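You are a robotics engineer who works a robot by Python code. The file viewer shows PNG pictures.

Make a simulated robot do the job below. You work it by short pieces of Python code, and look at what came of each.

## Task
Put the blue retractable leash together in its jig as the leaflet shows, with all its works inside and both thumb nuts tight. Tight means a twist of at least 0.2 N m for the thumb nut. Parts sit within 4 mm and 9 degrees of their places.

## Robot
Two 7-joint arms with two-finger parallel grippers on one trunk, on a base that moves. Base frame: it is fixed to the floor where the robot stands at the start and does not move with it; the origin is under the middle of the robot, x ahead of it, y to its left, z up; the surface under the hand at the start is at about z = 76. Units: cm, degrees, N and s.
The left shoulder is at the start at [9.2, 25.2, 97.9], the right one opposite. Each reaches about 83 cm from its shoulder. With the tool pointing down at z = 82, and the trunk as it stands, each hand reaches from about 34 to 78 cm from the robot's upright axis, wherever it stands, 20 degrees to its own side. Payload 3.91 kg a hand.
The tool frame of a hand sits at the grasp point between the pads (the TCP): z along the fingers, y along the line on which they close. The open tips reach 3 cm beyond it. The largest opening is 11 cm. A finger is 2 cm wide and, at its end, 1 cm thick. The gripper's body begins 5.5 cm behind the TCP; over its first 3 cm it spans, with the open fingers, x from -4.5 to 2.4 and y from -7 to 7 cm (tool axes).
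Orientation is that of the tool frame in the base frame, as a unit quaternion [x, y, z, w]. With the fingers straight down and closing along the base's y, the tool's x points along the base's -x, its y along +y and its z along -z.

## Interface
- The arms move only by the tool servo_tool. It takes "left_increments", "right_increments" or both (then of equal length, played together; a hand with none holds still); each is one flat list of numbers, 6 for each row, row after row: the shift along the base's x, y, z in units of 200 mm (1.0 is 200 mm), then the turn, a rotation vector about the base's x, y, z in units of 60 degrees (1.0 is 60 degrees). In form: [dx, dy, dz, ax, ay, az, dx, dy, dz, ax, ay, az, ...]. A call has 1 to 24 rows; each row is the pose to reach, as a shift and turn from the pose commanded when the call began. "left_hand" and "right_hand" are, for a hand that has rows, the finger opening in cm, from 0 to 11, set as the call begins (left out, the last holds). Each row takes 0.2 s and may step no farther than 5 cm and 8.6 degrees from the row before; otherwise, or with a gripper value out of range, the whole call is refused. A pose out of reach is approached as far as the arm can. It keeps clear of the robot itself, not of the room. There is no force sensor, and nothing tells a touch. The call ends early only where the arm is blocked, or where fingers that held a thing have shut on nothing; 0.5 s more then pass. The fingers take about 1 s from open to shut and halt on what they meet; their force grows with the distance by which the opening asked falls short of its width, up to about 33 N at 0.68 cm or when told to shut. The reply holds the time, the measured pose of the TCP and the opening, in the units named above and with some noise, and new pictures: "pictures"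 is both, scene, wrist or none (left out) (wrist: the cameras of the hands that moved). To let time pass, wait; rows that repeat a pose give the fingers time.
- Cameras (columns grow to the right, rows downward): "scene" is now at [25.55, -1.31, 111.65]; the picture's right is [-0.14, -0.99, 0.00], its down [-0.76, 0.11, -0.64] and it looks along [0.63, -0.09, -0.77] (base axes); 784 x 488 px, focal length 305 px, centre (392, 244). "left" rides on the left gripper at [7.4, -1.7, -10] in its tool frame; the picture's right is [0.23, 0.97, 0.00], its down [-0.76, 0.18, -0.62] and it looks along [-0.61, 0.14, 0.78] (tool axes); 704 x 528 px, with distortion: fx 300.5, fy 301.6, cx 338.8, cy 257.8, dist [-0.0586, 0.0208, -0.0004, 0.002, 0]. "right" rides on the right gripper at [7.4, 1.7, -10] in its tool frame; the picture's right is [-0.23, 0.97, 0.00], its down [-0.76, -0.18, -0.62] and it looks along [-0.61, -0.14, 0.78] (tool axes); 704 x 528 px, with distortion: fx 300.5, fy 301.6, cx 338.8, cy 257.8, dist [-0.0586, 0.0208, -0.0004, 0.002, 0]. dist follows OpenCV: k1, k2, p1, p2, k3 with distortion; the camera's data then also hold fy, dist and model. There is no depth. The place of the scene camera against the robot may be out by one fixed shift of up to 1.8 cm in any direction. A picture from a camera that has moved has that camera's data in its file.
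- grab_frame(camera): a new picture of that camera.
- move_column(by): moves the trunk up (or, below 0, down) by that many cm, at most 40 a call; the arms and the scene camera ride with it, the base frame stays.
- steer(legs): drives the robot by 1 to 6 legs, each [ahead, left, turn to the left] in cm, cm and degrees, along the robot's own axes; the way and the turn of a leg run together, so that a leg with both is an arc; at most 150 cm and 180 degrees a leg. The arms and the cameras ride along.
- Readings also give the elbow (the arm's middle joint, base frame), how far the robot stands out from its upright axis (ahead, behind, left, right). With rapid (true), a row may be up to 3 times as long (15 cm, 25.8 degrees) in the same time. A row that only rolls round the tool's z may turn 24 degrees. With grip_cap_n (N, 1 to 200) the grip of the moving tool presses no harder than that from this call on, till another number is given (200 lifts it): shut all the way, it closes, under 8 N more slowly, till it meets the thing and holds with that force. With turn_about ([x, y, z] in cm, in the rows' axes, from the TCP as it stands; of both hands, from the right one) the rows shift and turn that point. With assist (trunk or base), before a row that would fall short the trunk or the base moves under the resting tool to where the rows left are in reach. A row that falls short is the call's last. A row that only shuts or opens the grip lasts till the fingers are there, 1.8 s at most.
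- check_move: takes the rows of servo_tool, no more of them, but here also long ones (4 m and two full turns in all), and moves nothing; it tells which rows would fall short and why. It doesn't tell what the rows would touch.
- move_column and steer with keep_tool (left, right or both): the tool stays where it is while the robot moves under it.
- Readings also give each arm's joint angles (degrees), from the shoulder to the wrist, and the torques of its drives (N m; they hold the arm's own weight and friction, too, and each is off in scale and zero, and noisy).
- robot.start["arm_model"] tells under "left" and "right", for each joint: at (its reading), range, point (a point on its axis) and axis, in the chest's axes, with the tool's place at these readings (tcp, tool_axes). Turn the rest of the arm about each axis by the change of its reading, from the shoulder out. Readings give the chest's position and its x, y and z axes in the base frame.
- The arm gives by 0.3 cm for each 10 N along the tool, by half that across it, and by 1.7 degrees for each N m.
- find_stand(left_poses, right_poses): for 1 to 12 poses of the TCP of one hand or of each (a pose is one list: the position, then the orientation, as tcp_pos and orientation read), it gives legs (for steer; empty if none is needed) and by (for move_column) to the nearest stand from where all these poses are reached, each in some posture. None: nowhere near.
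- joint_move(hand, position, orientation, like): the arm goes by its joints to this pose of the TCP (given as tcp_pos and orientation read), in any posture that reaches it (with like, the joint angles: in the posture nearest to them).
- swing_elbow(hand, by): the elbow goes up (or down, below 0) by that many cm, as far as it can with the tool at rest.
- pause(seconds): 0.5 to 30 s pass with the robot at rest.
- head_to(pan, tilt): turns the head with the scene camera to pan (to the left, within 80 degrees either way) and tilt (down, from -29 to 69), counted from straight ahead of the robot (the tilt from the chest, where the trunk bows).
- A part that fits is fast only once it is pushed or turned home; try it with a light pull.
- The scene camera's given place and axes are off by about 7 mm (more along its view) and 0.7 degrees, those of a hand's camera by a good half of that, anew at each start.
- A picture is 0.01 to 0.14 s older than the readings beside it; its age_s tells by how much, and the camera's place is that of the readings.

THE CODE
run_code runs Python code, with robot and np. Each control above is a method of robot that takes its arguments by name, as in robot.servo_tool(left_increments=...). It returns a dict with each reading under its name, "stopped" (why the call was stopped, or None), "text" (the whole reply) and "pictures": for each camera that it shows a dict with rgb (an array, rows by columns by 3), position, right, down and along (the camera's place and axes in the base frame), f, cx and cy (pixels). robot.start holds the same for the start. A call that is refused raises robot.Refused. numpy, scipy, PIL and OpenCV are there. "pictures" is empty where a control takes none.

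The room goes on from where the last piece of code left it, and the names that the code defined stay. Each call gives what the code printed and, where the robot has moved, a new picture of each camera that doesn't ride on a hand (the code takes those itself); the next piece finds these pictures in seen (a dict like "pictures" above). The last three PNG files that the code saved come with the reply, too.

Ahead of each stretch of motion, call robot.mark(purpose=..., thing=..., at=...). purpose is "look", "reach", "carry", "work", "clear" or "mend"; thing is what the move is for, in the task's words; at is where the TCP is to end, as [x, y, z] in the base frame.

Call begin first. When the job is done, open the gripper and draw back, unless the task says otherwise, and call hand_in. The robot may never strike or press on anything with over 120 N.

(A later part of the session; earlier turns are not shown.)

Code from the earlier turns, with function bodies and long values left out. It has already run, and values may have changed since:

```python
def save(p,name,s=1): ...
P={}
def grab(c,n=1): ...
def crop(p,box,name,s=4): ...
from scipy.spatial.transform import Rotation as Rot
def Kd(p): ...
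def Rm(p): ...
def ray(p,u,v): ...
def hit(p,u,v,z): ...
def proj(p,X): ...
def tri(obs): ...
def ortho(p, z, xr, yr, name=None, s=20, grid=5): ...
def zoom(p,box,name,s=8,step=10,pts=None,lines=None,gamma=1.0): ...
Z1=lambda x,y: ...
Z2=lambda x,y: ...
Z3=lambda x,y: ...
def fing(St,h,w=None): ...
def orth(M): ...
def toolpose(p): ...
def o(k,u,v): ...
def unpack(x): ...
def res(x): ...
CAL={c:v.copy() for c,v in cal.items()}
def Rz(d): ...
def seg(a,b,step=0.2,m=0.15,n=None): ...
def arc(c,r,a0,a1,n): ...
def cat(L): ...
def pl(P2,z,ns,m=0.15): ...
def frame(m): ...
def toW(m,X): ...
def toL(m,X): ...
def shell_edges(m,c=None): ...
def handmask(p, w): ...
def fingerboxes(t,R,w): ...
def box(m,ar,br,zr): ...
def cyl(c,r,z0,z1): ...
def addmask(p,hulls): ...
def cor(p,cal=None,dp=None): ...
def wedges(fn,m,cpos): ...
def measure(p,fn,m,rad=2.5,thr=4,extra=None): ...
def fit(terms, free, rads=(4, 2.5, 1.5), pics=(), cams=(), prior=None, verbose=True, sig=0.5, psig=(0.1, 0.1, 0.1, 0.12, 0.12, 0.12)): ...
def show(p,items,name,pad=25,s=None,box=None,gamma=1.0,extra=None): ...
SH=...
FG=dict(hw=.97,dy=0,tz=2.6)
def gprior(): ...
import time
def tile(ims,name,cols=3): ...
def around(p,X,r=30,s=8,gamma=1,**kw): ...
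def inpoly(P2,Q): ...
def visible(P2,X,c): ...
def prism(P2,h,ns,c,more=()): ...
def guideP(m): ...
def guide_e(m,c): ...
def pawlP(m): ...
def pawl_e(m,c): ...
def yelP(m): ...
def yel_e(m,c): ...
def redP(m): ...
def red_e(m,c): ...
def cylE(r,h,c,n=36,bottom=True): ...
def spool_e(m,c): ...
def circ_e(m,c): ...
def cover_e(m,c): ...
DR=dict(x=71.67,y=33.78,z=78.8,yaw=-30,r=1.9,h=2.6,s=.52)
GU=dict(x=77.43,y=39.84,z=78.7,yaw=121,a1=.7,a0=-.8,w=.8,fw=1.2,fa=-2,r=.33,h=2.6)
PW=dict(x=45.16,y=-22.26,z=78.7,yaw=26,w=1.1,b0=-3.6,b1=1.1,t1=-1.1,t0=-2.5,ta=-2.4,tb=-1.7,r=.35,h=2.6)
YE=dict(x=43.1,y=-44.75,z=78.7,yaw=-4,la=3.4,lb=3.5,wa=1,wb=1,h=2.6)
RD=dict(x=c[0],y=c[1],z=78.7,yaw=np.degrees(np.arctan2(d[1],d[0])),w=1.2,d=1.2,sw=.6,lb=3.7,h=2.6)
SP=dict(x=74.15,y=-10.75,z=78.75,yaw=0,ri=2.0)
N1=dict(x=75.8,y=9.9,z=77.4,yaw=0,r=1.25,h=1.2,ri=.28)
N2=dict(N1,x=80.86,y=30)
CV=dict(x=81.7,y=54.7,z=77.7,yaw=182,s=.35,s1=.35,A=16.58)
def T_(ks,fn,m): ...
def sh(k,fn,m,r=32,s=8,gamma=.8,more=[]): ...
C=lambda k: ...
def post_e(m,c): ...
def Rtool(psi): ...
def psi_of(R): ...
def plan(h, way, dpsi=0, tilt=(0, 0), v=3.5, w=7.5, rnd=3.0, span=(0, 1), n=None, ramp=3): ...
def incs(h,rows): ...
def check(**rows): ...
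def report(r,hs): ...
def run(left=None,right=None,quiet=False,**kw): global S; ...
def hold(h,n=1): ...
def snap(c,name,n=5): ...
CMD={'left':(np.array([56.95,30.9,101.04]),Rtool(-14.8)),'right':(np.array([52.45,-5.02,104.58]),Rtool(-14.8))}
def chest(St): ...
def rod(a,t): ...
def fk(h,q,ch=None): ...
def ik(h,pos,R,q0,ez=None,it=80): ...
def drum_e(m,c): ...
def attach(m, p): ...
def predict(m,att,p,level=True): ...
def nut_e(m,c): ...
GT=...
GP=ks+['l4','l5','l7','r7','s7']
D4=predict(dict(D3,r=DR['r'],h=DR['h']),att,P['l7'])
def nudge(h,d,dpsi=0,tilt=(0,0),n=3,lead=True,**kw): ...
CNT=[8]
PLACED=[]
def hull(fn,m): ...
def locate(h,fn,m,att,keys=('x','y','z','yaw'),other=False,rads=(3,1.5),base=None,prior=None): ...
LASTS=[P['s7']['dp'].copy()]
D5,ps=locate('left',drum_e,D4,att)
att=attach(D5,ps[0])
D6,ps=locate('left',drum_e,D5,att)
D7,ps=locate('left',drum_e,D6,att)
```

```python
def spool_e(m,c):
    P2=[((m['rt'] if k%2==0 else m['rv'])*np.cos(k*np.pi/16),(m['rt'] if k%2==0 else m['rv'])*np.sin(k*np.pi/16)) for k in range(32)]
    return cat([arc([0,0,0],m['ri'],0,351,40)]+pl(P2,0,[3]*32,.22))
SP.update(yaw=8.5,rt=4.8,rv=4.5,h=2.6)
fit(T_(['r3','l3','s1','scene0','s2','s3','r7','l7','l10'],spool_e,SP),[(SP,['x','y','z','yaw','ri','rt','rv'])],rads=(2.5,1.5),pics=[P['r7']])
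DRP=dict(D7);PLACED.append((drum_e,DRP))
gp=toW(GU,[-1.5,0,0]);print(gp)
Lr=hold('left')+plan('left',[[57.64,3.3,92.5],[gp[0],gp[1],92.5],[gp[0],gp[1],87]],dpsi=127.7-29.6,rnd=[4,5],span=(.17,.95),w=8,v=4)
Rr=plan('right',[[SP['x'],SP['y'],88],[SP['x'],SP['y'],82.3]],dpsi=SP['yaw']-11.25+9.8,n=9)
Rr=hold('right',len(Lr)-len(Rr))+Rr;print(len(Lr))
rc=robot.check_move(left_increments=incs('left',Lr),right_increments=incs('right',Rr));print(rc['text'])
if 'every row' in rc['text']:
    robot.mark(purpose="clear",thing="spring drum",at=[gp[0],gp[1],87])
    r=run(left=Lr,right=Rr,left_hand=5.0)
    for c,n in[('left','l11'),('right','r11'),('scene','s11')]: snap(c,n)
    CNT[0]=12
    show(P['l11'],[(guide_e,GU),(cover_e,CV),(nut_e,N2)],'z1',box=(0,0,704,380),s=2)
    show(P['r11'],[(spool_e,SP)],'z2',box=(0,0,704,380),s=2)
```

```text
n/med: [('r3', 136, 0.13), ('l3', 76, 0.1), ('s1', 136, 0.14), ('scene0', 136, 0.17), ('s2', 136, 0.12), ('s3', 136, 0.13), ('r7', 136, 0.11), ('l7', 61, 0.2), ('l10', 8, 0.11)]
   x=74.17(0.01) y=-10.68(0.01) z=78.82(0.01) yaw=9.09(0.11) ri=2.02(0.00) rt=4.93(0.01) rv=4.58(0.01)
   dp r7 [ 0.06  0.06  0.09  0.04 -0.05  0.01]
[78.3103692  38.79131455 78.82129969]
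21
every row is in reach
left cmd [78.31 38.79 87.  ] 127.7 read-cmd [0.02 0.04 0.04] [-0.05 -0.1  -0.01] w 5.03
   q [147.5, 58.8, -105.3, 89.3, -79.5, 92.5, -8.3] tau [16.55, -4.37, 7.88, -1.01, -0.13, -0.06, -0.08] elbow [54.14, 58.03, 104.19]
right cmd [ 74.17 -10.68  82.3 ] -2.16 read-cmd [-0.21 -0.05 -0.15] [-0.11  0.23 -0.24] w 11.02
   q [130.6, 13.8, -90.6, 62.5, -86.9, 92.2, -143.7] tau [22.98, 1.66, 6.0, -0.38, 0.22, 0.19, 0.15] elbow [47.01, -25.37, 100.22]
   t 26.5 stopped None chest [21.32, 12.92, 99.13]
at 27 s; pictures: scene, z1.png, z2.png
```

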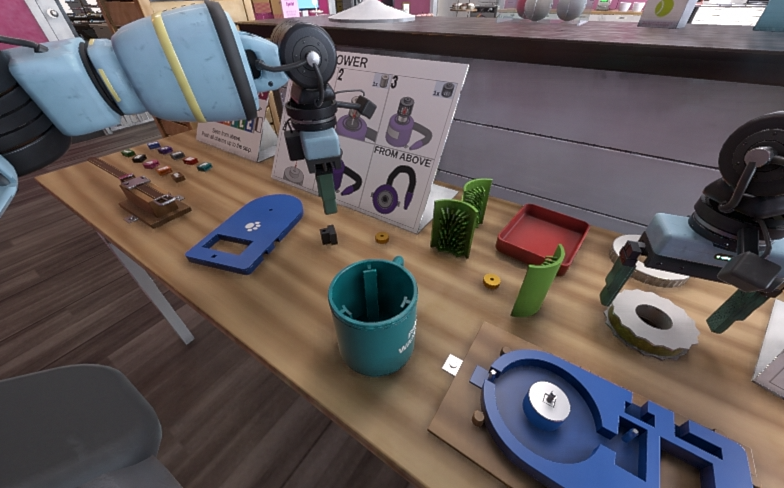

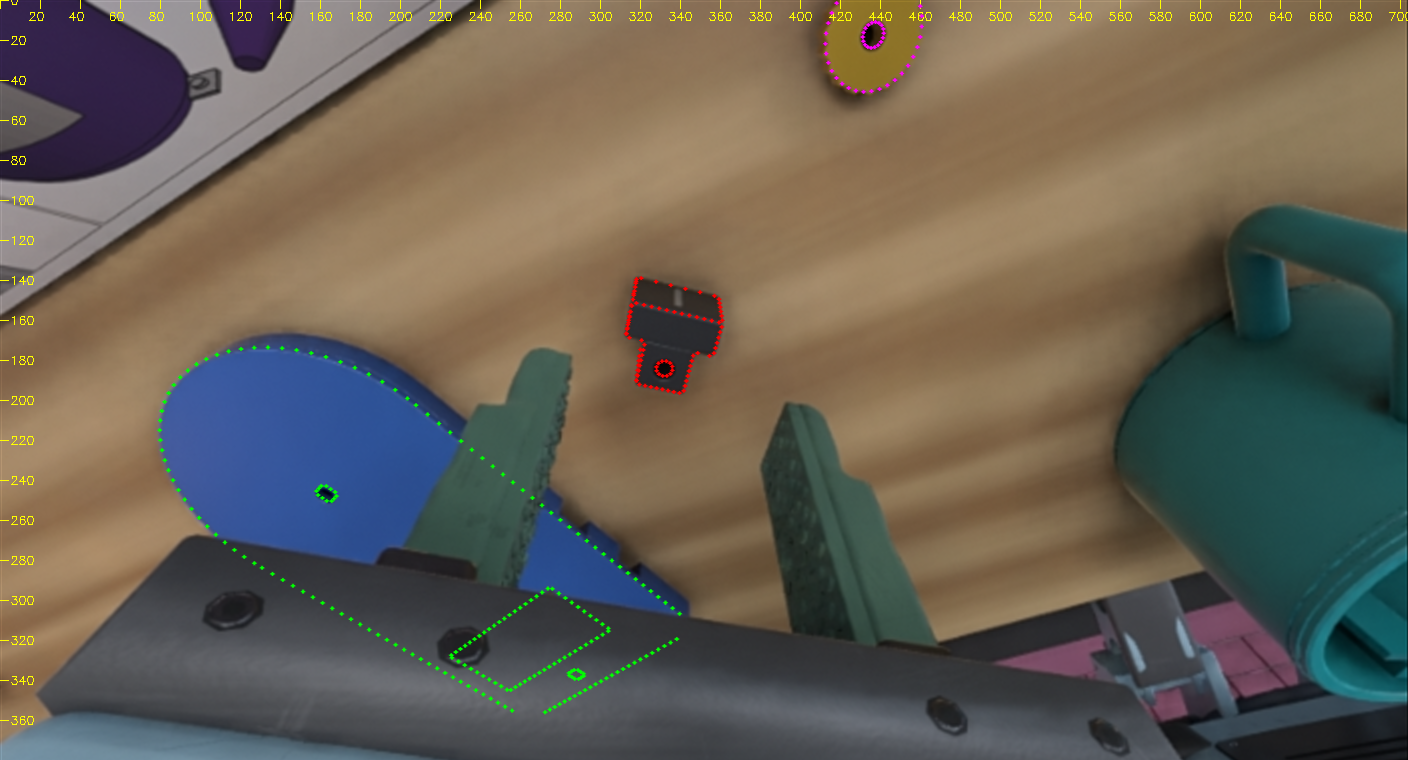

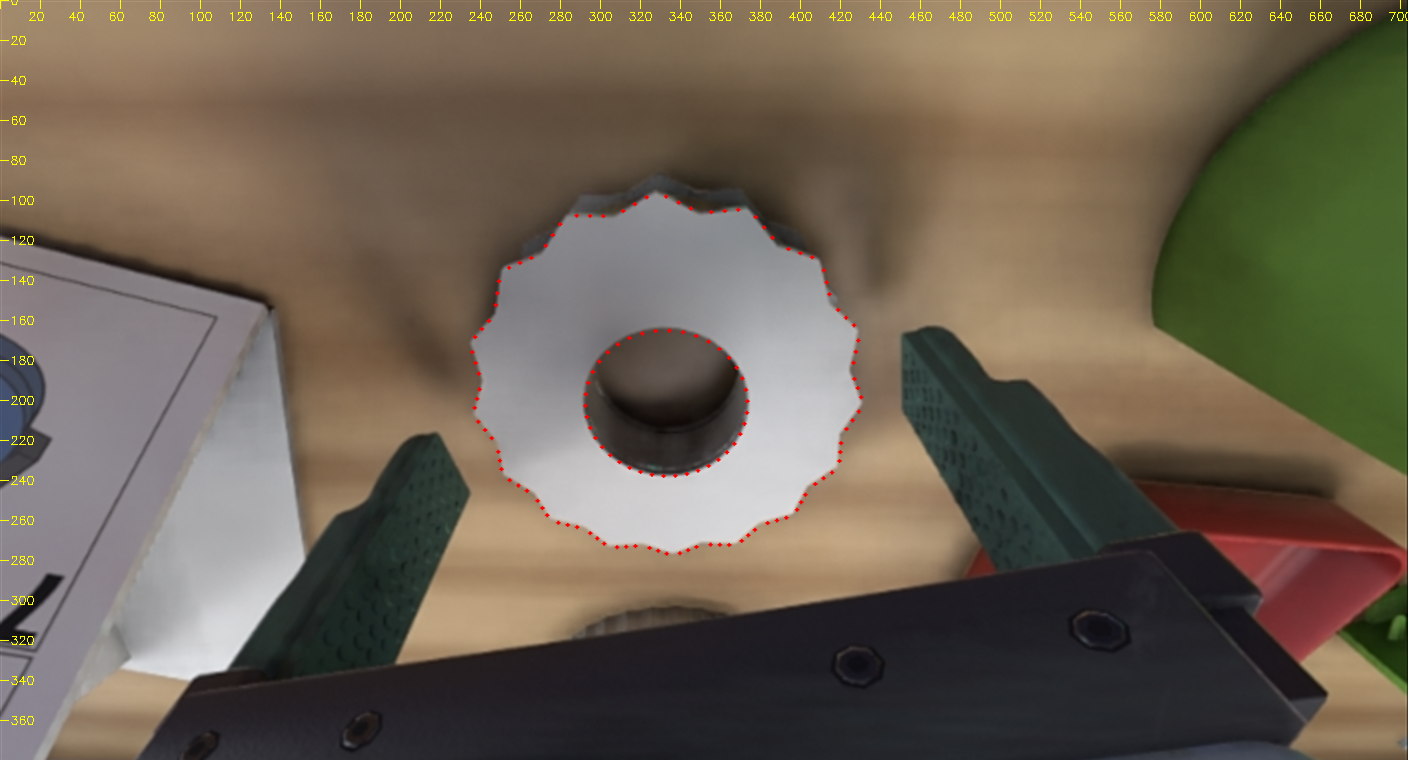

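```python
P['s11']['dp']=LASTS[0].copy()
for k,tt in {'l11':[(guide_e,GU),(cover_e,CV),(nut_e,N2)],'r11':[(spool_e,SP)]}.items():
    fit([(P[k],fn,m) for fn,m in tt],[],rads=(4,2),pics=[P[k]])
oc=[hull(drum_e,DRP)]
GT+=[(P['l11'],guide_e,GU),(P['l11'],cover_e,CV),(P['l11'],nut_e,N2),(P['r11'],spool_e,SP),(P['s11'],spool_e,SP),(P['s11'],shell_edges,SH,oc),(P['s11'],guide_e,GU),(P['s11'],cover_e,CV),(P['l10'],shell_edges,SH,oc),(P['l10'],drum_e,DRP),(P['s11'],drum_e,DRP),(P['r7'],nut_e,N1)]
GP+=['l11','r11','s11','l10']
t0=time.time()
fit(GT,[(SH,['x','y','z','yaw','Ri','Ro','A']),(FG,list(FG)),(DR,'xyz'),(DRP,['x','y','z','r','h']),(GU,list(GU)),(SP,['x','y','z','ri','rt','rv'])]+[(m,['x','y','z','yaw']) for m in(CV,PW,YE)]+[(m,'xyz') for m in(N1,N2)],rads=(1.5,),pics=[P[k] for k in GP],cams=list(CAL),prior=gprior)
print(time.time()-t0)
def actual(p):
    t,R=toolpose(p);dR=Rot.from_rotvec(np.radians(p.get('dp',np.zeros(6))[3:])).as_matrix();o=np.array(p['position'])
    return o+p.get('dp',np.zeros(6))[:3]+dR@(t-o),dR@R
for k in['l4','l5','l7','l10','l11','r7','r11']:
    t,R=actual(P[k]);print(k,(t-P[k]['cmd'][0]).round(2),np.degrees((Rot.from_matrix(R)*P[k]['cmd'][1].inv()).as_rotvec()).round(2))
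t,R=actual(P['r11']);print('spool - tool',frame(SP)[0]-t)
LASTS[0]=P['s11']['dp'].copy()
```

```text
n/med: [('l11', 98, 0.39), ('l11', 58, 0.14), ('l11', 41, 0.64)]
   dp l11 [-0.02 -0.03 -0.05  0.01  0.01 -0.13]
 n/med: [('r11', 136, 0.2)]
   dp r11 [0.   0.01 0.11 0.   0.04 0.05]
 n/med: [('scene0', 373, 0.14), ('s1', 373, 0.09), ('s2', 373, 0.11), ('s3', 294, 0.11), ('left0', 219, 0.14), ('l3', 187, 0.11), ('right0', 301, 0.11), ('r3', 373, 0.1), ('l7', 186, 0.17), ('s7', 236, 0.11), ('l3', 90, 0.26), ('s3', 83, 0.24), ('l4', 90, 0.17), ('l5', 91, 0.09), ('l3', 101, 0.18), ('right0', 95, 0.14), ('l4', 108, 0.17), ('s7', 106, 0.12), ('l3', 137, 0.09), ('s3', 209, 0.08), ('l4', 154, 0.19), ('s7', 208, 0.11), ('scene0', 124, 0.11), ('r3', 60, 0.19), ('l3', 35, 0.11), ('s1', 60, 0.21), ('scene0', 60, 0.27), ('s2', 60, 0.15), ('s3', 60, 0.15), ('r7', 60, 0.08), ('l7', 40, 0.05), ('l4', 42, 0.14), ('l3', 39, 0.16), ('s3', 54, 0.12), ('l4', 54, 0.1), ('l3', 54, 0.08), ('s3', 54, 0.1), ('r3', 54, 0.15), ('r3', 120, 0.11), ('right0', 121, 0.12), ('s1', 122, 0.11), ('scene0', 121, 0.13), ('r3', 97, 0.13), ('right0', 96, 0.13), ('s1', 94, 0.14), ('scene0', 95, 0.18), ('l11', 98, 0.17), ('l11', 56, 0.16), ('l11', 38, 0.48), ('r11', 136, 0.14), ('s11', 121, 0.19), ('s11', 293, 0.13), ('s11', 105, 0.1), ('s11', 209, 0.11), ('l10', 183, 0.26), ('l10', 74, 0.2), ('s11', 91, 0.29), ('r7', 53, 0.21)]
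   x=57.72(0.04) y=3.27(0.03) z=78.81(0.16) yaw=-105.10(0.06) Ri=5.19(0.00) Ro=6.40(0.00) A=16.53(0.01)
   hw=0.98(0.01) dy=0.09(0.02) tz=2.68(0.17)
   x=71.72(0.04) y=33.94(0.04) z=78.87(0.17)
   x=57.71(0.04) y=3.30(0.03) z=79.84(0.17) r=1.97(0.01) h=2.55(0.05)
   x=77.41(0.05) y=40.03(0.04) z=78.85(0.17) yaw=127.69(0.20) a1=0.75(0.01) a0=-0.79(0.02) w=0.82(0.01) fw=1.47(0.01) fa=-1.96(0.01) r=0.32(0.01) h=2.49(0.02)
   x=74.17(0.05) y=-10.66(0.04) z=78.87(0.17) ri=2.03(0.00) rt=4.90(0.01) rv=4.55(0.01)
   x=81.65(0.05) y=54.83(0.04) z=77.76(0.17) yaw=182.01(0.07)
   x=45.09(0.05) y=-22.19(0.04) z=78.75(0.17) yaw=24.63(0.15)
   x=43.01(0.07) y=-44.76(0.06) z=78.71(0.17) yaw=-7.27(0.21)
   x=75.85(0.05) y=9.98(0.04) z=77.55(0.17)
   x=80.85(0.04) y=30.11(0.04) z=77.58(0.17)
   dp scene0 [ 0.09 -0.09 -0.04  0.02 -0.    0.  ]
   dp s1 [-0.14 -0.1   0.09  0.08  0.06 -0.02]
   dp s2 [-0.01  0.09 -0.01 -0.   -0.01 -0.02]
   dp s3 [-0.04  0.06  0.01  0.01 -0.01  0.01]
   dp left0 [-0.04 -0.01 -0.08  0.05  0.07  0.01]
   dp l3 [ 0.11  0.07  0.06  0.04 -0.09  0.11]
   dp right0 [ 0.04  0.13  0.06  0.01 -0.01  0.03]
   dp r3 [-0.1   0.07  0.07 -0.01 -0.05 -0.08]
   dp l4 [ 0.04 -0.06 -0.04  0.02 -0.05 -0.  ]
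   dp l5 [ 0.1   0.07  0.09  0.01 -0.07  0.  ]
   dp l7 [ 0.05 -0.08 -0.01 -0.04 -0.06  0.08]
   dp r7 [ 0.1   0.04 -0.04  0.1  -0.04  0.02]
   dp s7 [-0.04  0.05 -0.01  0.01 -0.02  0.01]
   dp l11 [-0.    0.02 -0.07 -0.   -0.02 -0.12]
   dp r11 [0.06 0.03 0.01 0.01 0.07 0.05]
   dp s11 [-0.08  0.06 -0.03  0.01 -0.07  0.01]
   dp l10 [ 0.08 -0.07  0.03 -0.07  0.03  0.08]
   cal scene [ 0.06  1.23  0.71  0.03  0.53 -0.13] [0.05 0.13 0.12 0.06 0.06 0.06]
   cal left [ 0.07  0.36 -0.07  0.48 -0.26  0.27] [0.02 0.1  0.13 0.06 0.06 0.06]
   cal right [ 0.29  0.28  0.14 -0.01 -0.09  0.31] [0.03 0.1  0.13 0.09 0.08 0.06]
34.526856899261475
l4 [0.1  0.07 0.08] [ 0.16 -0.24  0.12]
l5 [0.03 0.06 0.03] [-0.03  0.23  0.16]
l7 [ 0.08 -0.09 -0.11] [ 0.04 -0.09 -0.18]
l10 [ 0.07 -0.    0.12] [-0.04 -0.06 -0.06]
l11 [-0.    0.08  0.05] [ 0.01 -0.03 -0.19]
r7 [ 0.08  0.02 -0.03] [ 0.07  0.08 -0.07]
r11 [ 0.03  0.04 -0.07] [-0.06  0.25 -0.09]
spool - tool [-0.02526818 -0.01256097 -3.36167865]
at 27 s; pictures: none, as the robot has not moved
```

```python
robot.mark(purpose="reach",thing="spool",at=[74.15,-10.7,80.85])
nudge('right',[-.02,-.01,-1.45],n=3,quiet=True)
r=run(right=hold('right'),right_hand=0,grip_cap_n=20)
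def ingrip(h,fn,m,keys=('x','y','z','yaw'),rads=(6,3,1.5)):
    n=CNT[0];CNT[0]+=1;p=snap(h,h[0]+str(n));M=dict(m)
    p['dp']=np.r_[(CMD[h][0]+[.05,.02,0]-toolpose(p)[0])*.6,0,0,0]
    fit([(p,fn,M)],[(M,['x','y'])],rads=rads[:1],verbose=False)
    fit([(p,fn,M)],[(M,list(keys))],rads=rads[1:]);t,R=actual(p);print('in tool',(R.T@(frame(M)[0]-t)).round(3),'yaw-psi',round(M['yaw']-psi_of(Rot.from_matrix(R)),2))
    return M,attach(M,p),p
S1,att,p=ingrip('right',spool_e,SP,keys=('x','y','z','yaw','rx','ry'))
show(p,[(spool_e,S1)],'z1',box=(150,80,550,330),s=4);
```

```text
right cmd [ 74.15 -10.69  80.85] -2.16 read-cmd [-0.21  0.   -0.04] [-0.22  0.23 -0.24] w 9.55
   q [129.4, 13.9, -91.0, 62.7, -87.7, 91.0, -143.6] tau [22.74, 1.35, 5.7, -0.58, 0.29, 0.17, 0.15] elbow [46.98, -25.39, 99.5]
   t 28.6 stopped None chest [21.33, 12.93, 99.13]
Traceback (most recent call last):
  File "code27", line 11, in <module>
    S1,att,p=ingrip('right',spool_e,SP,keys=('x','y','z','yaw','rx','ry'))
             ~~~~~~^^^^^^^^^^^^^^^^^^^^^^^^^^^^^^^^^^^^^^^^^^^^^^^^^^^^^^^
  File "code27", line 9, in ingrip
    fit([(p,fn,M)],[(M,list(keys))],rads=rads[1:]);t,R=actual(p);print('in tool',(R.T@(frame(M)[0]-t)).round(3),'yaw-psi',round(M['yaw']-psi_of(Rot.from_matrix(R)),2))
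    ~~~^^^^^^^^^^^^^^^^^^^^^^^^^^^^^^^^^^^^^^^^^^^
KeyError: 'rx'
at 29 s; pictures: scene
```

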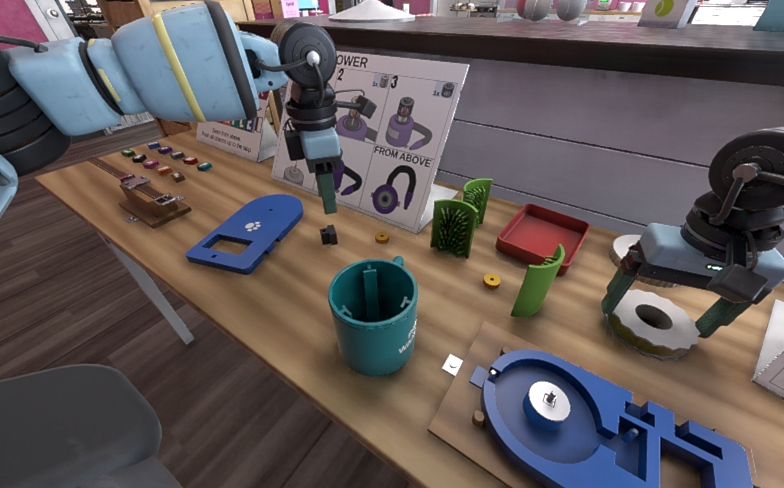

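```python
for m in(SP,GU,PW,YE,RD,CV,N1,N2): m.setdefault('rx',0);m.setdefault('ry',0)
S1,att,p=ingrip('right',spool_e,SP,keys=('x','y','z','yaw','rx','ry'))
show(p,[(spool_e,S1)],'z1',box=(150,80,550,330),s=4);
```

```text
n/med: [('r13', 118, 0.18)]
   x=74.15(0.01) y=-10.65(0.00) z=78.87(0.01) yaw=9.05(0.10) rx=-0.01(0.15) ry=-0.08(0.16)
in tool [0.025 0.009 1.962] yaw-psi 11.39
at 29 s; pictures: z1.png
```

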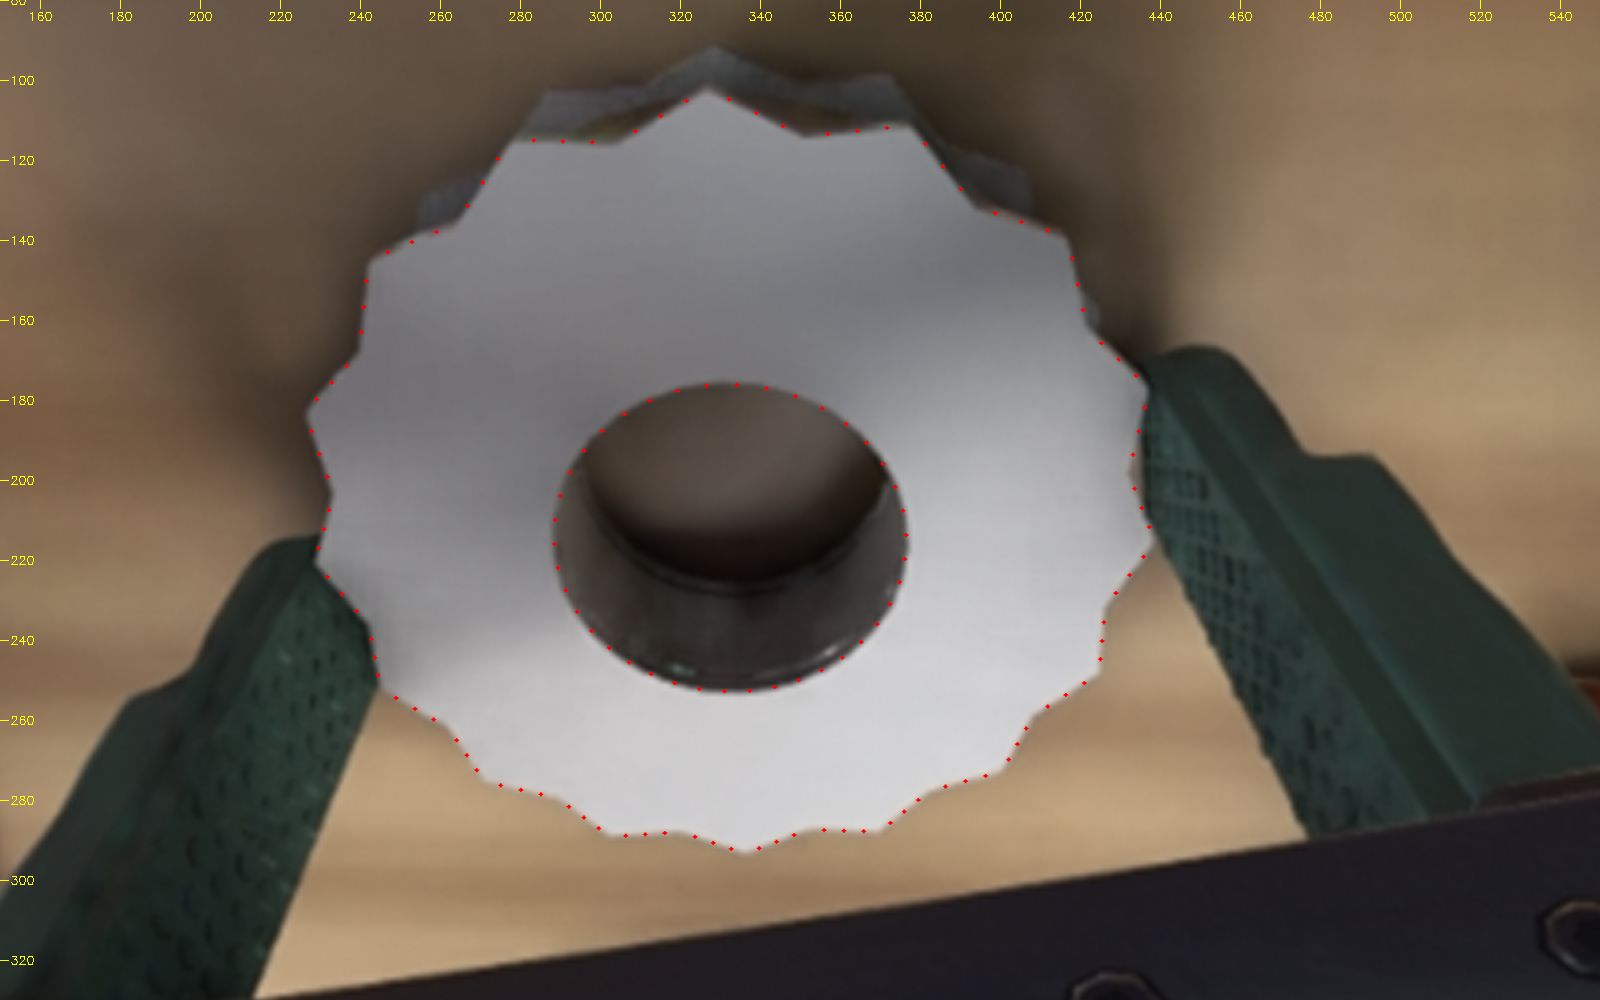

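```python
Rr=plan('right',[[74.15,-10.69,87.8],[57.67,3.27,87.8],[57.67,3.27,84.8]],dpsi=37.7,rnd=[4,2],span=(.12,.88),v=3)
print(np.array([r[0] for r in Rr]).round(1).tolist())
rc=robot.check_move(right_increments=incs('right',Rr));print(rc['text'])
if 'every row' in rc['text']:
    robot.mark(purpose="carry",thing="spool",at=[57.7,3.3,81.8])
    r=run(right=Rr)
    S2,ps=locate('right',spool_e,S1,att,keys=('x','y','z','yaw','rx','ry'))
    print('bottom - drum',toW(S2,[0,0,-2.6])-frame(DRP)[0], frame(DRP)[0]-frame(SH)[0])
    tile([sh(ps[0]['name'],spool_e,S2,192,2,more=[(shell_edges,SH),(drum_e,DRP)]),sh(ps[1]['name'],spool_e,S2,96,4,more=[(shell_edges,SH)])],'z1')
```

```text
[[74.1, -10.7, 81.6], [74.1, -10.7, 83.1], [74.0, -10.6, 85.3], [72.6, -9.4, 87.5], [70.4, -7.5, 87.8], [68.2, -5.7, 87.8], [66.0, -3.8, 87.8], [63.9, -2.0, 87.8], [61.6, -0.1, 87.8], [59.4, 1.8, 87.8], [57.9, 3.1, 87.0], [57.7, 3.3, 85.5], [57.7, 3.3, 84.8]]
every row is in reach
right cmd [57.67  3.27 84.8 ] 35.54 read-cmd [-0.14  0.05  0.01] [ 0.    0.   -0.01] w 9.55
   q [134.0, 14.5, -87.3, 103.8, -82.2, 92.6, -140.8] tau [19.1, 2.44, 6.81, -0.72, 0.17, 0.26, 0.16] elbow [46.68, -25.7, 102.0]
   t 31.7 stopped None chest [21.23, 12.83, 99.04]
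 n/med: [('r14', 197, 0.14)]
   dp r14 [-0.01 -0.04 -0.15 -0.08 -0.1  -0.02]
 n/med: [('s14', 207, 0.12)]
   dp s14 [-0.05  0.06  0.02  0.02  0.02  0.07]
predicted [57.577  3.244 82.863] 47.14
 n/med: [('r14', 118, 0.23), ('s14', 55, 0.18)]
   x=57.58(0.01) y=3.24(0.00) z=82.85(0.01) yaw=47.28(0.11) rx=0.51(0.15) ry=-0.26(0.12)
tool seen - cmd [-0.08 -0.01  0.02]
bottom - drum [-0.1250558  -0.03173234  0.41293288] [-0.0063071   0.0245688   1.02399609]
at 32 s; pictures: scene, z1.png
```

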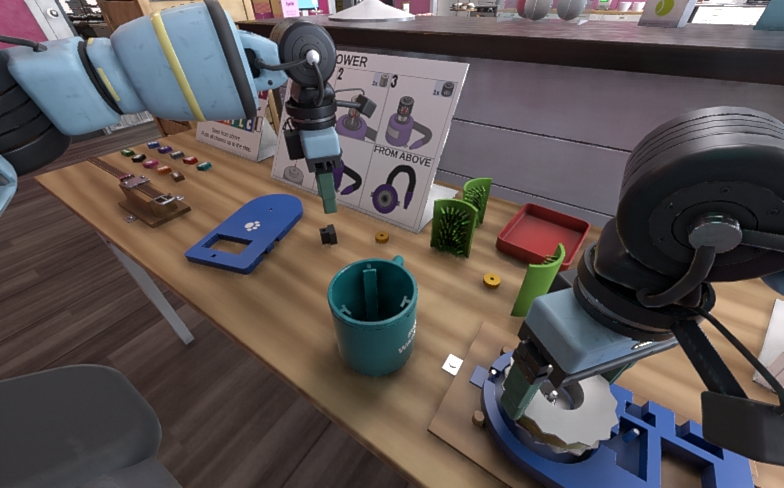

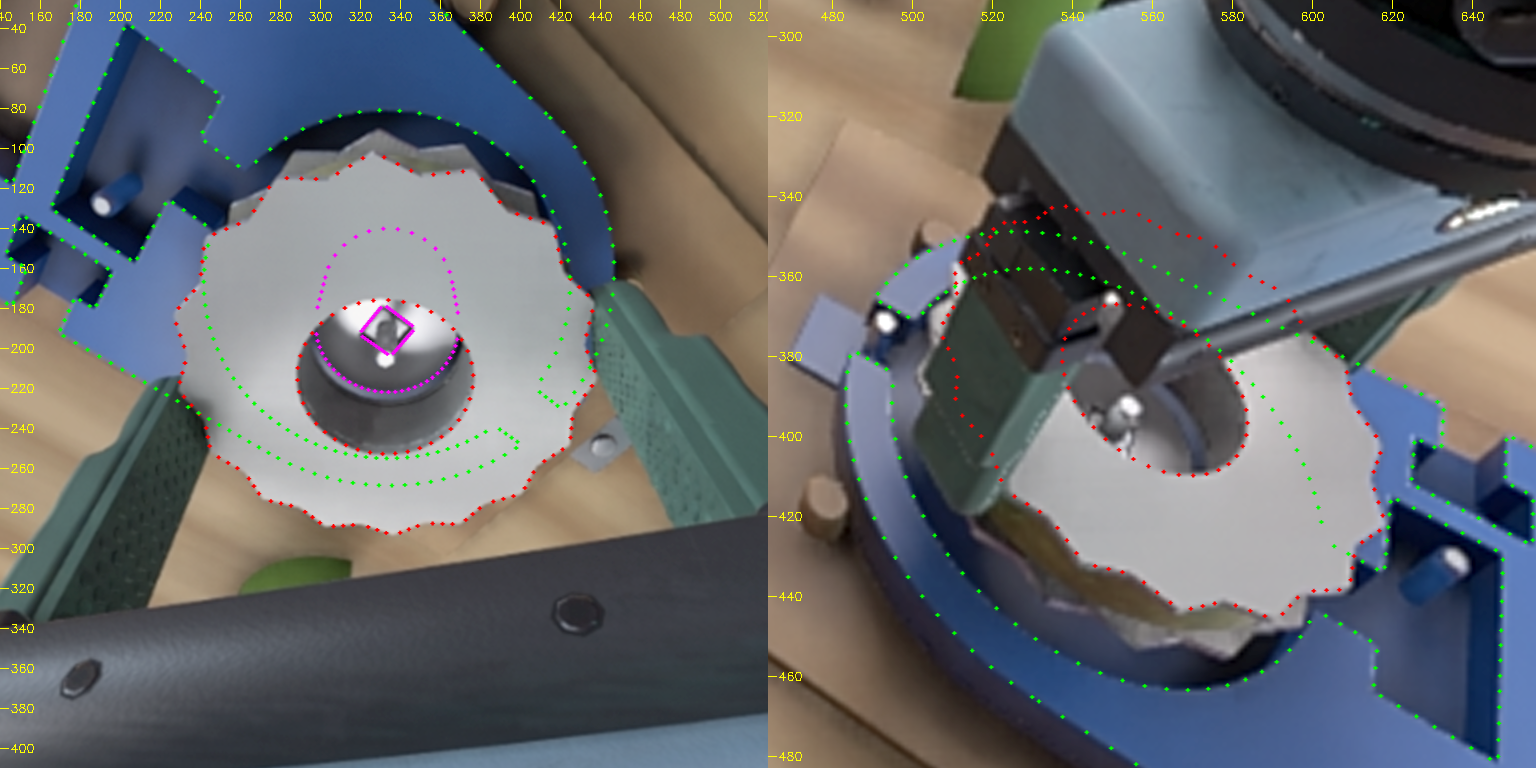

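```python
def insert(h,dxy,zs,dpsi=0,tilt=(0,0),about=None,**kw):
    # sideways trim in the first row, then straight down by the depths zs
    p0,R0=CMD[h];dR=Rot.from_rotvec(np.radians([tilt[0],tilt[1],dpsi]))
    d=np.r_[dxy[0],dxy[1],0.]
    if about is not None: r_=np.array(about)-p0;d=d+r_-dR.apply(r_)
    return run(**{h:[(p0+d-[0,0,z],dR*R0) for z in zs]},**kw)
att=attach(S2,ps[0])
insert('right',[.11,.025],[.12,.3,.6,.95,1.15],tilt=(-.4,.2),about=toW(S2,[0,0,-2.6]))
S3,ps=locate('right',spool_e,S2,att,keys=('x','y','z','yaw','rx','ry'))
print('bottom - drum',toW(S3,[0,0,-2.6])-frame(DRP)[0])
tile([sh(ps[0]['name'],spool_e,S3,192,2,more=[(shell_edges,SH),(drum_e,DRP)]),sh(ps[1]['name'],spool_e,S3,96,4,more=[(shell_edges,SH)])],'z1')
```

```text
right cmd [57.8   3.33 83.65] 35.54 read-cmd [-0.04  0.04 -0.06] [-0.18  0.1   0.1 ] w 9.55
   q [133.0, 13.8, -88.3, 103.1, -83.3, 92.3, -140.9] tau [18.81, 1.64, 7.11, -0.44, 0.12, 0.13, 0.19] elbow [46.97, -25.02, 101.58]
   t 33.0 stopped None chest [21.22, 12.84, 99.04]
 n/med: [('r15', 194, 0.17)]
   dp r15 [-0.02  0.1   0.05 -0.01 -0.06  0.1 ]
 n/med: [('s15', 183, 0.11)]
   dp s15 [-0.07  0.06  0.02 -0.01  0.02  0.11]
predicted [57.743  3.354 81.634] 47.27
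 n/med: [('r15', 118, 0.31), ('s15', 53, 0.18)]
   x=57.74(0.01) y=3.35(0.00) z=81.63(0.01) yaw=47.23(0.11) rx=-0.08(0.16) ry=-0.09(0.13)
tool seen - cmd [-0.02  0.05 -0.05]
bottom - drum [ 0.03348139  0.05337494 -0.80537733]
at 33 s; pictures: scene, z1.png
```

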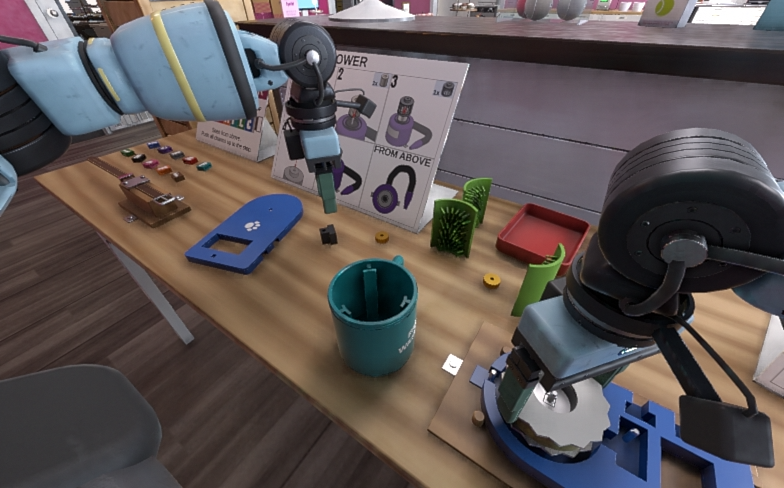

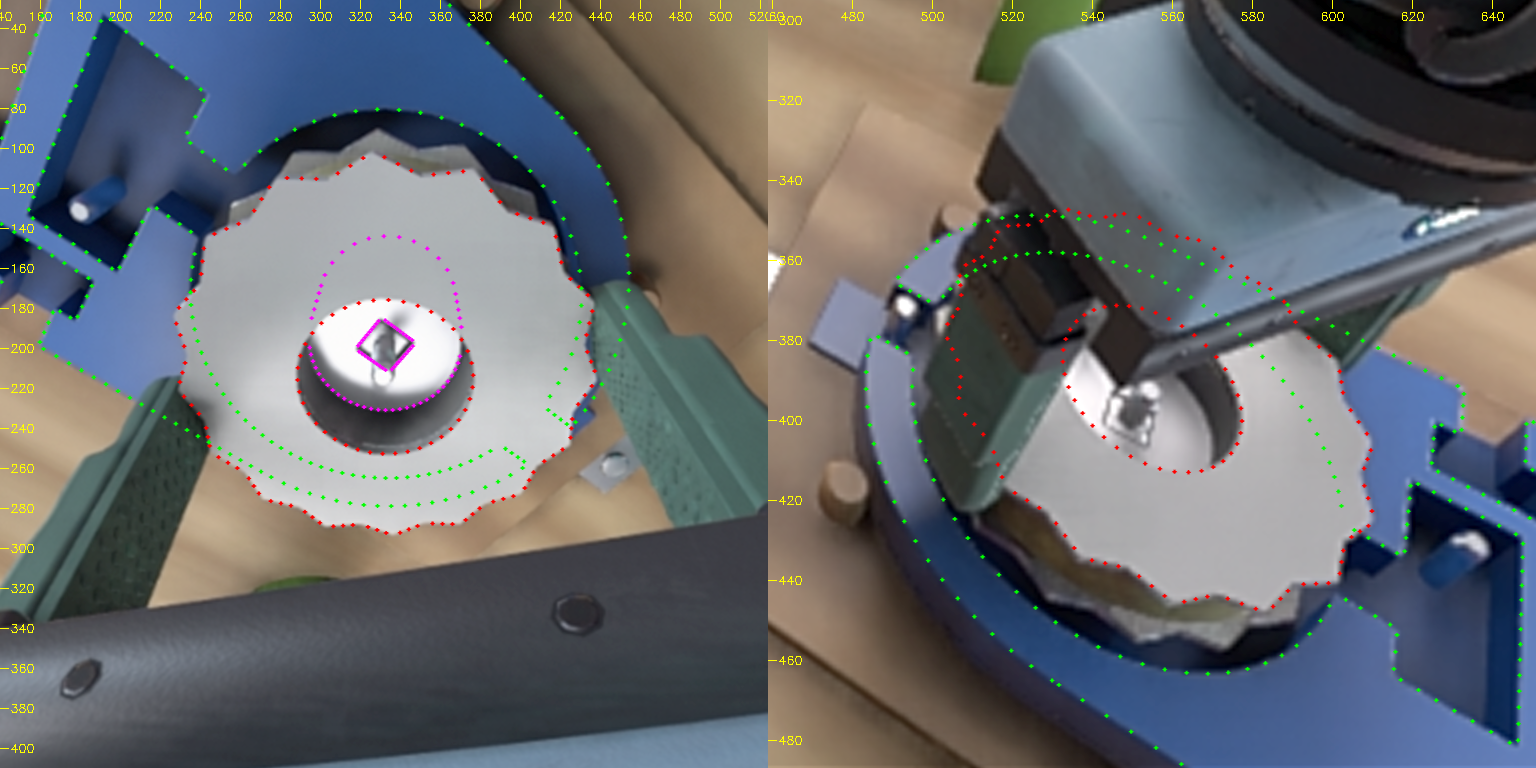

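```python
insert('right',[-.02,-.04],[.35,.9,1.4,1.72,1.85])
S4,ps=locate('right',spool_e,S3,att,keys=('x','y','z','yaw','rx','ry'))
print('top - shell',frame(S4)[0]-frame(SH)[0])
tile([sh(ps[0]['name'],spool_e,S4,192,2,more=[(shell_edges,SH),(drum_e,DRP)]),sh(ps[1]['name'],spool_e,S4,96,4,more=[(shell_edges,SH)])],'z1')
GT_=dict(GU,yaw=SH['yaw']);g0=toW(SH,[-5.8,0,1]);GT_.update(x=g0[0],y=g0[1],z=g0[2]);gpl=toW(GT_,[-1.5,0,1.95]);print(gpl)
for z in(gpl[2],93):
  for ez in(98,103,108,112):
    q,e,mg=ik('left',[gpl[0],gpl[1],z],Rtool(254.9),[135,20,-95,100,-80,85,160],ez);print(z,ez,q.round(0),round(e,3),round(mg))
```

```text
right cmd [57.78  3.29 81.8 ] 35.54 read-cmd [-0.06  0.07  0.02] [-0.18  0.1   0.1 ] w 9.55
   q [131.4, 14.0, -89.6, 103.5, -85.2, 91.1, -140.8] tau [18.56, 1.92, 6.91, -0.48, 0.08, 0.14, 0.16] elbow [47.04, -25.24, 100.38]
   t 34.5 stopped None chest [21.23, 12.84, 99.04]
 n/med: [('r16', 203, 0.19)]
   dp r16 [ 0.07  0.21 -0.14  0.06 -0.12  0.02]
 n/med: [('s16', 142, 0.12)]
   dp s16 [-0.05  0.07  0.02 -0.    0.03  0.05]
predicted [57.775  3.297 79.897] 47.28
 n/med: [('r16', 118, 0.25), ('s16', 53, 0.16)]
   x=57.77(0.01) y=3.30(0.00) z=79.91(0.01) yaw=47.07(0.11) rx=-0.19(0.15) ry=-0.09(0.13)
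tool seen - cmd [0.01 0.02 0.06]
top - shell [0.05056019 0.02818378 1.09520978]
[59.62169189 10.32105962 81.76193366]
81.76193365676502 98 [127.  27. -85. 113. -88.  95. 176.] 0.0 -4
81.76193365676502 103 [137.  27. -96. 113. -82.  85. 175.] 0.0 -3
81.76193365676502 108 [ 147.   25. -108.  113.  -76.   75.  173.] 0.0 -1
81.76193365676502 112 [ 156.   22. -117.  113.  -70.   67.  170.] 0.0 2
93 98 [125.  21. -62. 107. -83. 116. 177.] 0.0 -5
93 103 [135.  25. -74. 107. -77. 106. 175.] 0.0 -3
93 108 [146.  26. -87. 107. -70.  96. 172.] 0.0 0
93 112 [155.  26. -97. 107. -65.  88. 169.] 0.0 3
at 34 s; pictures: scene, z1.png
```

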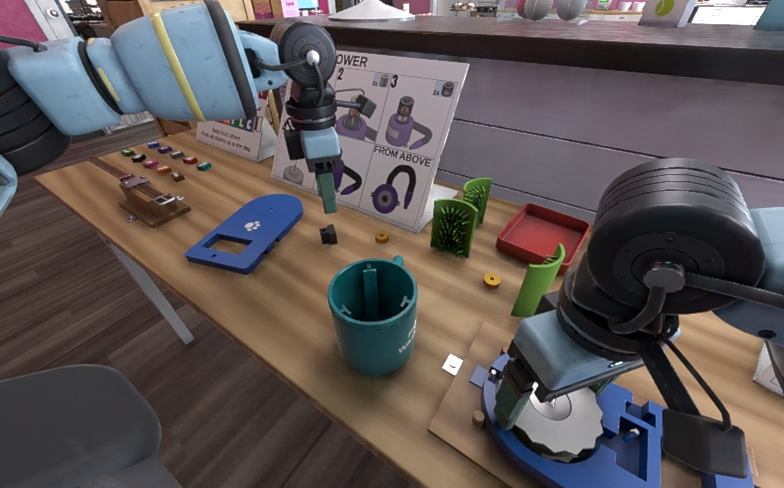

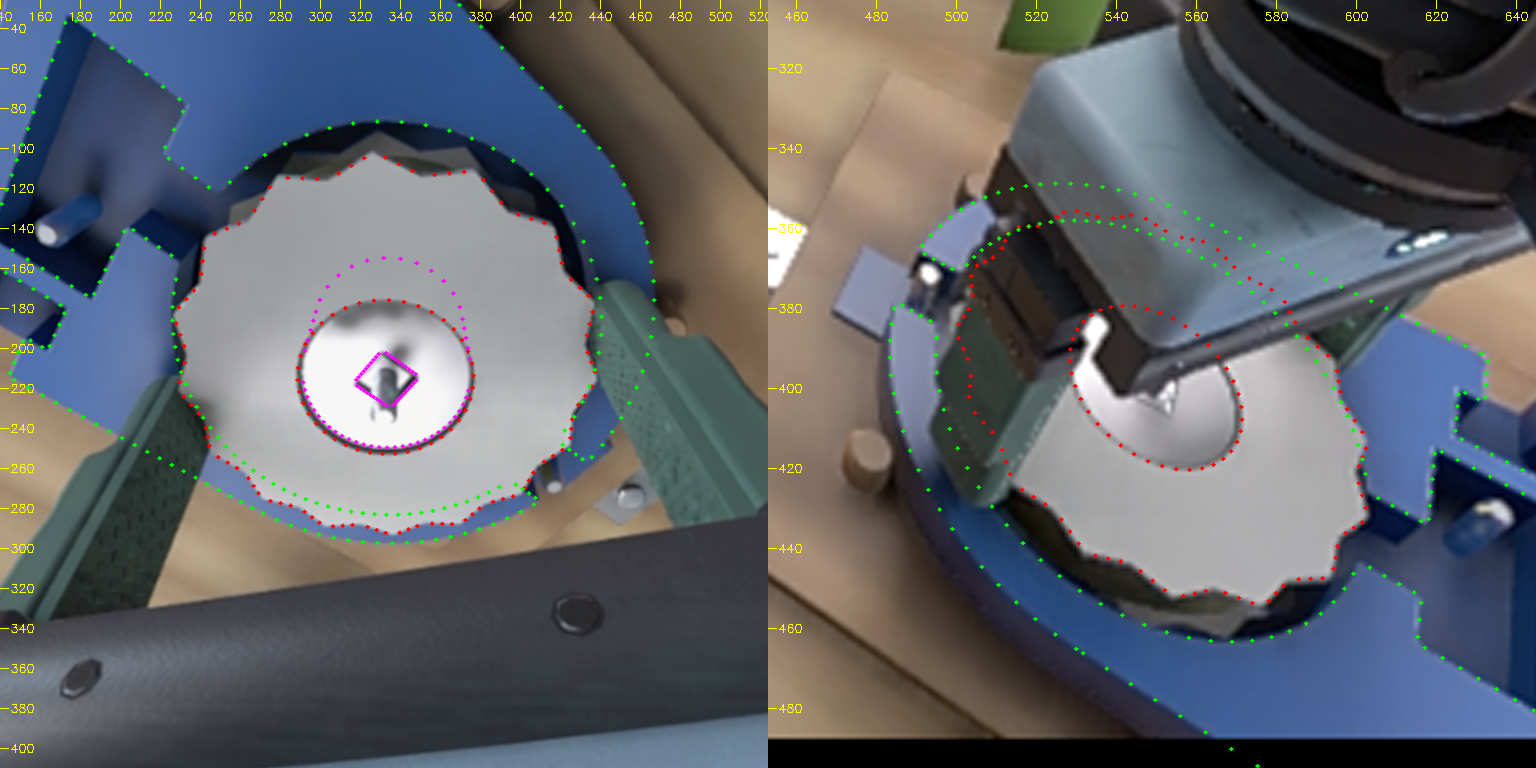

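```python
def seq(h,L):
    rows=[];p0,a0=CMD[h][0],psi_of(CMD[h][1]);out=[]
    for p,a in L: out+=list((np.array(p)-p0)/20)+[0,0,(a-a0)/60]
    print(h,robot.check_move(**{h+'_increments':[float(x) for x in out]})['text'])
gp=toW(GU,[-1.5,0,1.95])
A=[(gp,127.7),([*gp[:2],92],140),([*gpl[:2],92],254.9),(gpl,254.9)]
seq('left',A)
seq('left',A[:3]+[(gpl,258)])
cp=toW(CV,[15.15,0,1.6]);cq=toW(SH,[15.15,0,3.0]);print(cp,cq)
seq('left',[([*cp[:2],92],92),(cp,92),([*cp[:2],93],92),([*cq[:2],93],164.9),(cq,164.9)])
pp=toW(PW,[0,0,1.95]);pq=toW(SH,[7.6,1.8,2.9]);yp=toW(YE,[.53,2.45,1.95]);yq=toW(SH,[11.6,6.3,2.9]);rp=toW(RD,[0,2.6,1.95]);rq=toW(SH,[8.1,6.3,2.9])
up=lambda p,z=88:[p[0],p[1],z]
seq('right',[(up(CMD['right'][0]),35.5),(up(pp),114.6),(pp,114.6),(up(pp),114.6),(up(pq),-15.1),(pq,-15.1),(up(pq),-15.1),(up(yp),82.7),(yp,82.7),(up(yp),82.7),(up(yq),-15.1),(yq,-15.1),(up(yq),-15.1),(up(rp),-38),(rp,-38),(up(rp),-38),(up(rq),-15.1),(rq,-15.1)])
for nm,pos,a in[('pawl',pp,114.6),('pawl in',pq,-15.1),('yel',yp,82.7),('yel in',yq,-15.1),('red',rp,-38)]:
    for ez in(97,103):
        q,e,mg=ik('right',pos,Rtool(a),[130,-20,-80,100,-85,90,-100],ez);print(nm,ez,q.round(0),round(e,3),round(mg),fk('right',q)[2][3].round(0))
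```

```text
left left hand would fall short: row 3, 4 (row 3: the arm would meet the other arm; short by 1.5 cm and 5.0 degrees; the last pose is in reach with the trunk moved by -15.0 cm; with assist the robot looks for a place from which the rows are in reach)
left left hand would fall short: row 3, 4 (row 3: the arm would meet the other arm; short by 1.5 cm and 5.0 degrees; the last pose is in reach with the trunk moved by -15.0 cm; with assist the robot looks for a place from which the rows are in reach)
[66.50946037 54.29706949 79.35737068] [ 53.77320864 -11.35375857  81.81193366]
left left hand would fall short: row 4, 5 (row 4: the arm would meet the other arm; short by 24.9 cm and 27.0 degrees; the last pose is in reach with the trunk moved by 20.0 cm; with assist the robot looks for a place from which the rows are in reach)
right right hand would fall short: row 2, 3, 4, 5, 8, 9, 10, 11 (row 2: joint 6, 7 at its end (1 is at the shoulder); short by 17.0 cm and 48.0 degrees; another posture of the arm reaches the last pose; with assist the robot looks for a place from which the rows are in reach)
pawl 97 [122.  67. -81. 134. -88.  95. 117.] 0.0 10 [ 24. -44.  97.]
pawl 103 [ 149.   66. -111.  134.  -84.   83.  117.] 0.0 10 [ 24. -44. 103.]
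pawl in 97 [125.  27. -82. 109. -90.  97. -97.] 0.0 18 [ 43. -32.  97.]
pawl in 103 [137.  27. -97. 109. -82.  85. -98.] 0.0 30 [ 43. -32. 103.]
yel 97 [103.  85. -62. 111. -90.  95. 108.] 0.0 20 [ 13. -45.  97.]
yel 103 [-168.   80. -159.  111.  -83.   83.  107.] 0.0 -102 [ 13. -45. 103.]
yel in 97 [ 124.   31.  -82.  103.  -91.   97. -108.] 0.0 18 [ 42. -34.  97.]
yel in 103 [ 138.   31.  -99.  103.  -82.   85. -108.] 0.0 30 [ 41. -33. 103.]
red 97 [-127.   92.  169.   98.  -91.   95. -149.] 0.0 -61 [ 11. -45.  97.]
red 103 [-147.   81.  178.   98.  -81.   83. -149.] 0.0 -81 [ 11. -45. 103.]
at 34 s; pictures: scene
```

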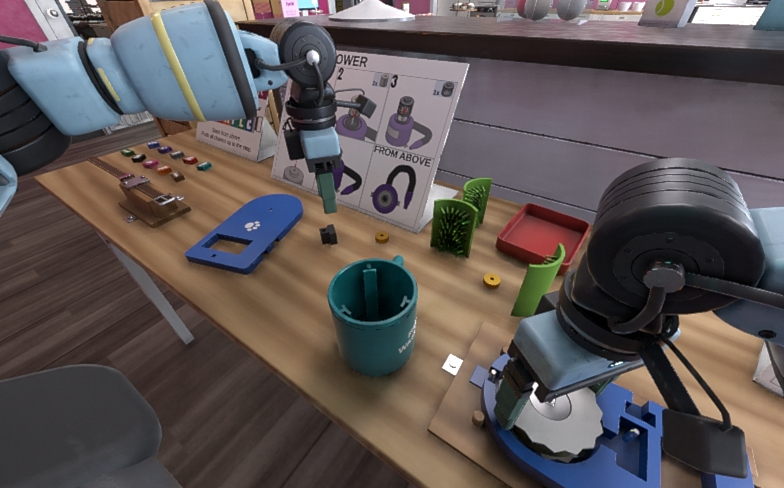

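```python
SPP=dict(S4,rx=0,ry=0);PLACED=[(spool_e,SPP)]
gp=toW(GU,[-1.55,0,1.72])-[0,.06,0]
Rr=hold('right')+plan('right',[[57.78,3.29,95]],dpsi=-25,span=(.3,1),n=8)
Lr=hold('left',3)+plan('left',[gp],n=6)
rc=robot.check_move(left_increments=incs('left',Lr),right_increments=incs('right',Rr));print(rc['text'])
if 'every row' in rc['text']:
    robot.mark(purpose="clear",thing="spool",at=[57.8,3.3,95])
    r=run(left=Lr,right=Rr,right_hand=11)
    for c,n in[('left','l17'),('right','r17'),('scene','s17')]: snap(c,n)
    CNT[0]=18;P['s17']['dp']=LASTS[0].copy()
    fit([(P['l17'],guide_e,GU),(P['l17'],cover_e,CV),(P['l17'],nut_e,N2)],[],rads=(6,3,1.5),pics=[P['l17']])
    t,R=actual(P['l17']);print(R.T@(frame(GU)[0]-t))
    fit([(P['r17'],shell_edges,SH,[hull(spool_e,SPP)])],[],rads=(6,3,1.5),pics=[P['r17']])
    fit([(P['s17'],shell_edges,SH,[hull(spool_e,SPP)])],[],rads=(1.5,),pics=[P['s17']])
    fit(T_(['r17','s17'],spool_e,SPP),[(SPP,['x','y','z','yaw','rx','ry'])],rads=(3,1.5));print(frame(SPP)[0]-frame(SH)[0])
    show(P['l17'],[(guide_e,GU),(cover_e,CV),(nut_e,N2)],'z1',box=(0,0,704,380),s=2)
    show(P['r17'],[(spool_e,SPP),(shell_edges,SH)],'z2',box=(0,0,704,380),s=2)
```

```text
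every row is in reach
left cmd [78.36 38.74 80.57] 127.7 read-cmd [ 0.07  0.08 -0.07] [-0.05 -0.1  -0.01] w 5.03
   q [140.4, 59.6, -106.6, 90.8, -83.2, 85.1, -7.7] tau [17.43, -2.76, 8.02, -0.19, -0.05, 0.0, -0.04] elbow [54.32, 58.3, 102.02]
right cmd [57.78  3.29 95.  ] 10.54 read-cmd [-0.11 -0.02  0.04] [-0.09 -0.15 -0.09] w 11.0
   q [143.5, 12.8, -81.5, 96.8, -71.9, 100.1, -118.3] tau [18.71, 2.23, 6.47, -2.35, 0.3, 0.21, 0.11] elbow [45.86, -24.54, 107.97]
   t 37.0 stopped None chest [21.21, 12.79, 99.31]
 n/med: [('l17', 94, 0.2), ('l17', 30, 0.17), ('l17', 25, 0.52)]
   dp l17 [ 0.03  0.09 -0.07 -0.14  0.01 -0.09]
[-1.52628624  0.06924641  1.66357382]
 n/med: [('r17', 322, 0.14)]
   dp r17 [-0.    0.07  0.03 -0.11  0.03  0.07]
 n/med: [('s17', 232, 0.12)]
   dp s17 [-0.07  0.06  0.02 -0.01  0.    0.08]
 n/med: [('r17', 136, 0.2), ('s17', 136, 0.25)]
   x=57.75(0.01) y=3.33(0.01) z=79.92(0.02) yaw=47.13(0.13) rx=-0.26(0.26) ry=-0.69(0.20)
[0.03313852 0.05570766 1.10716921]
at 37 s; pictures: scene, z1.png, z2.png
```

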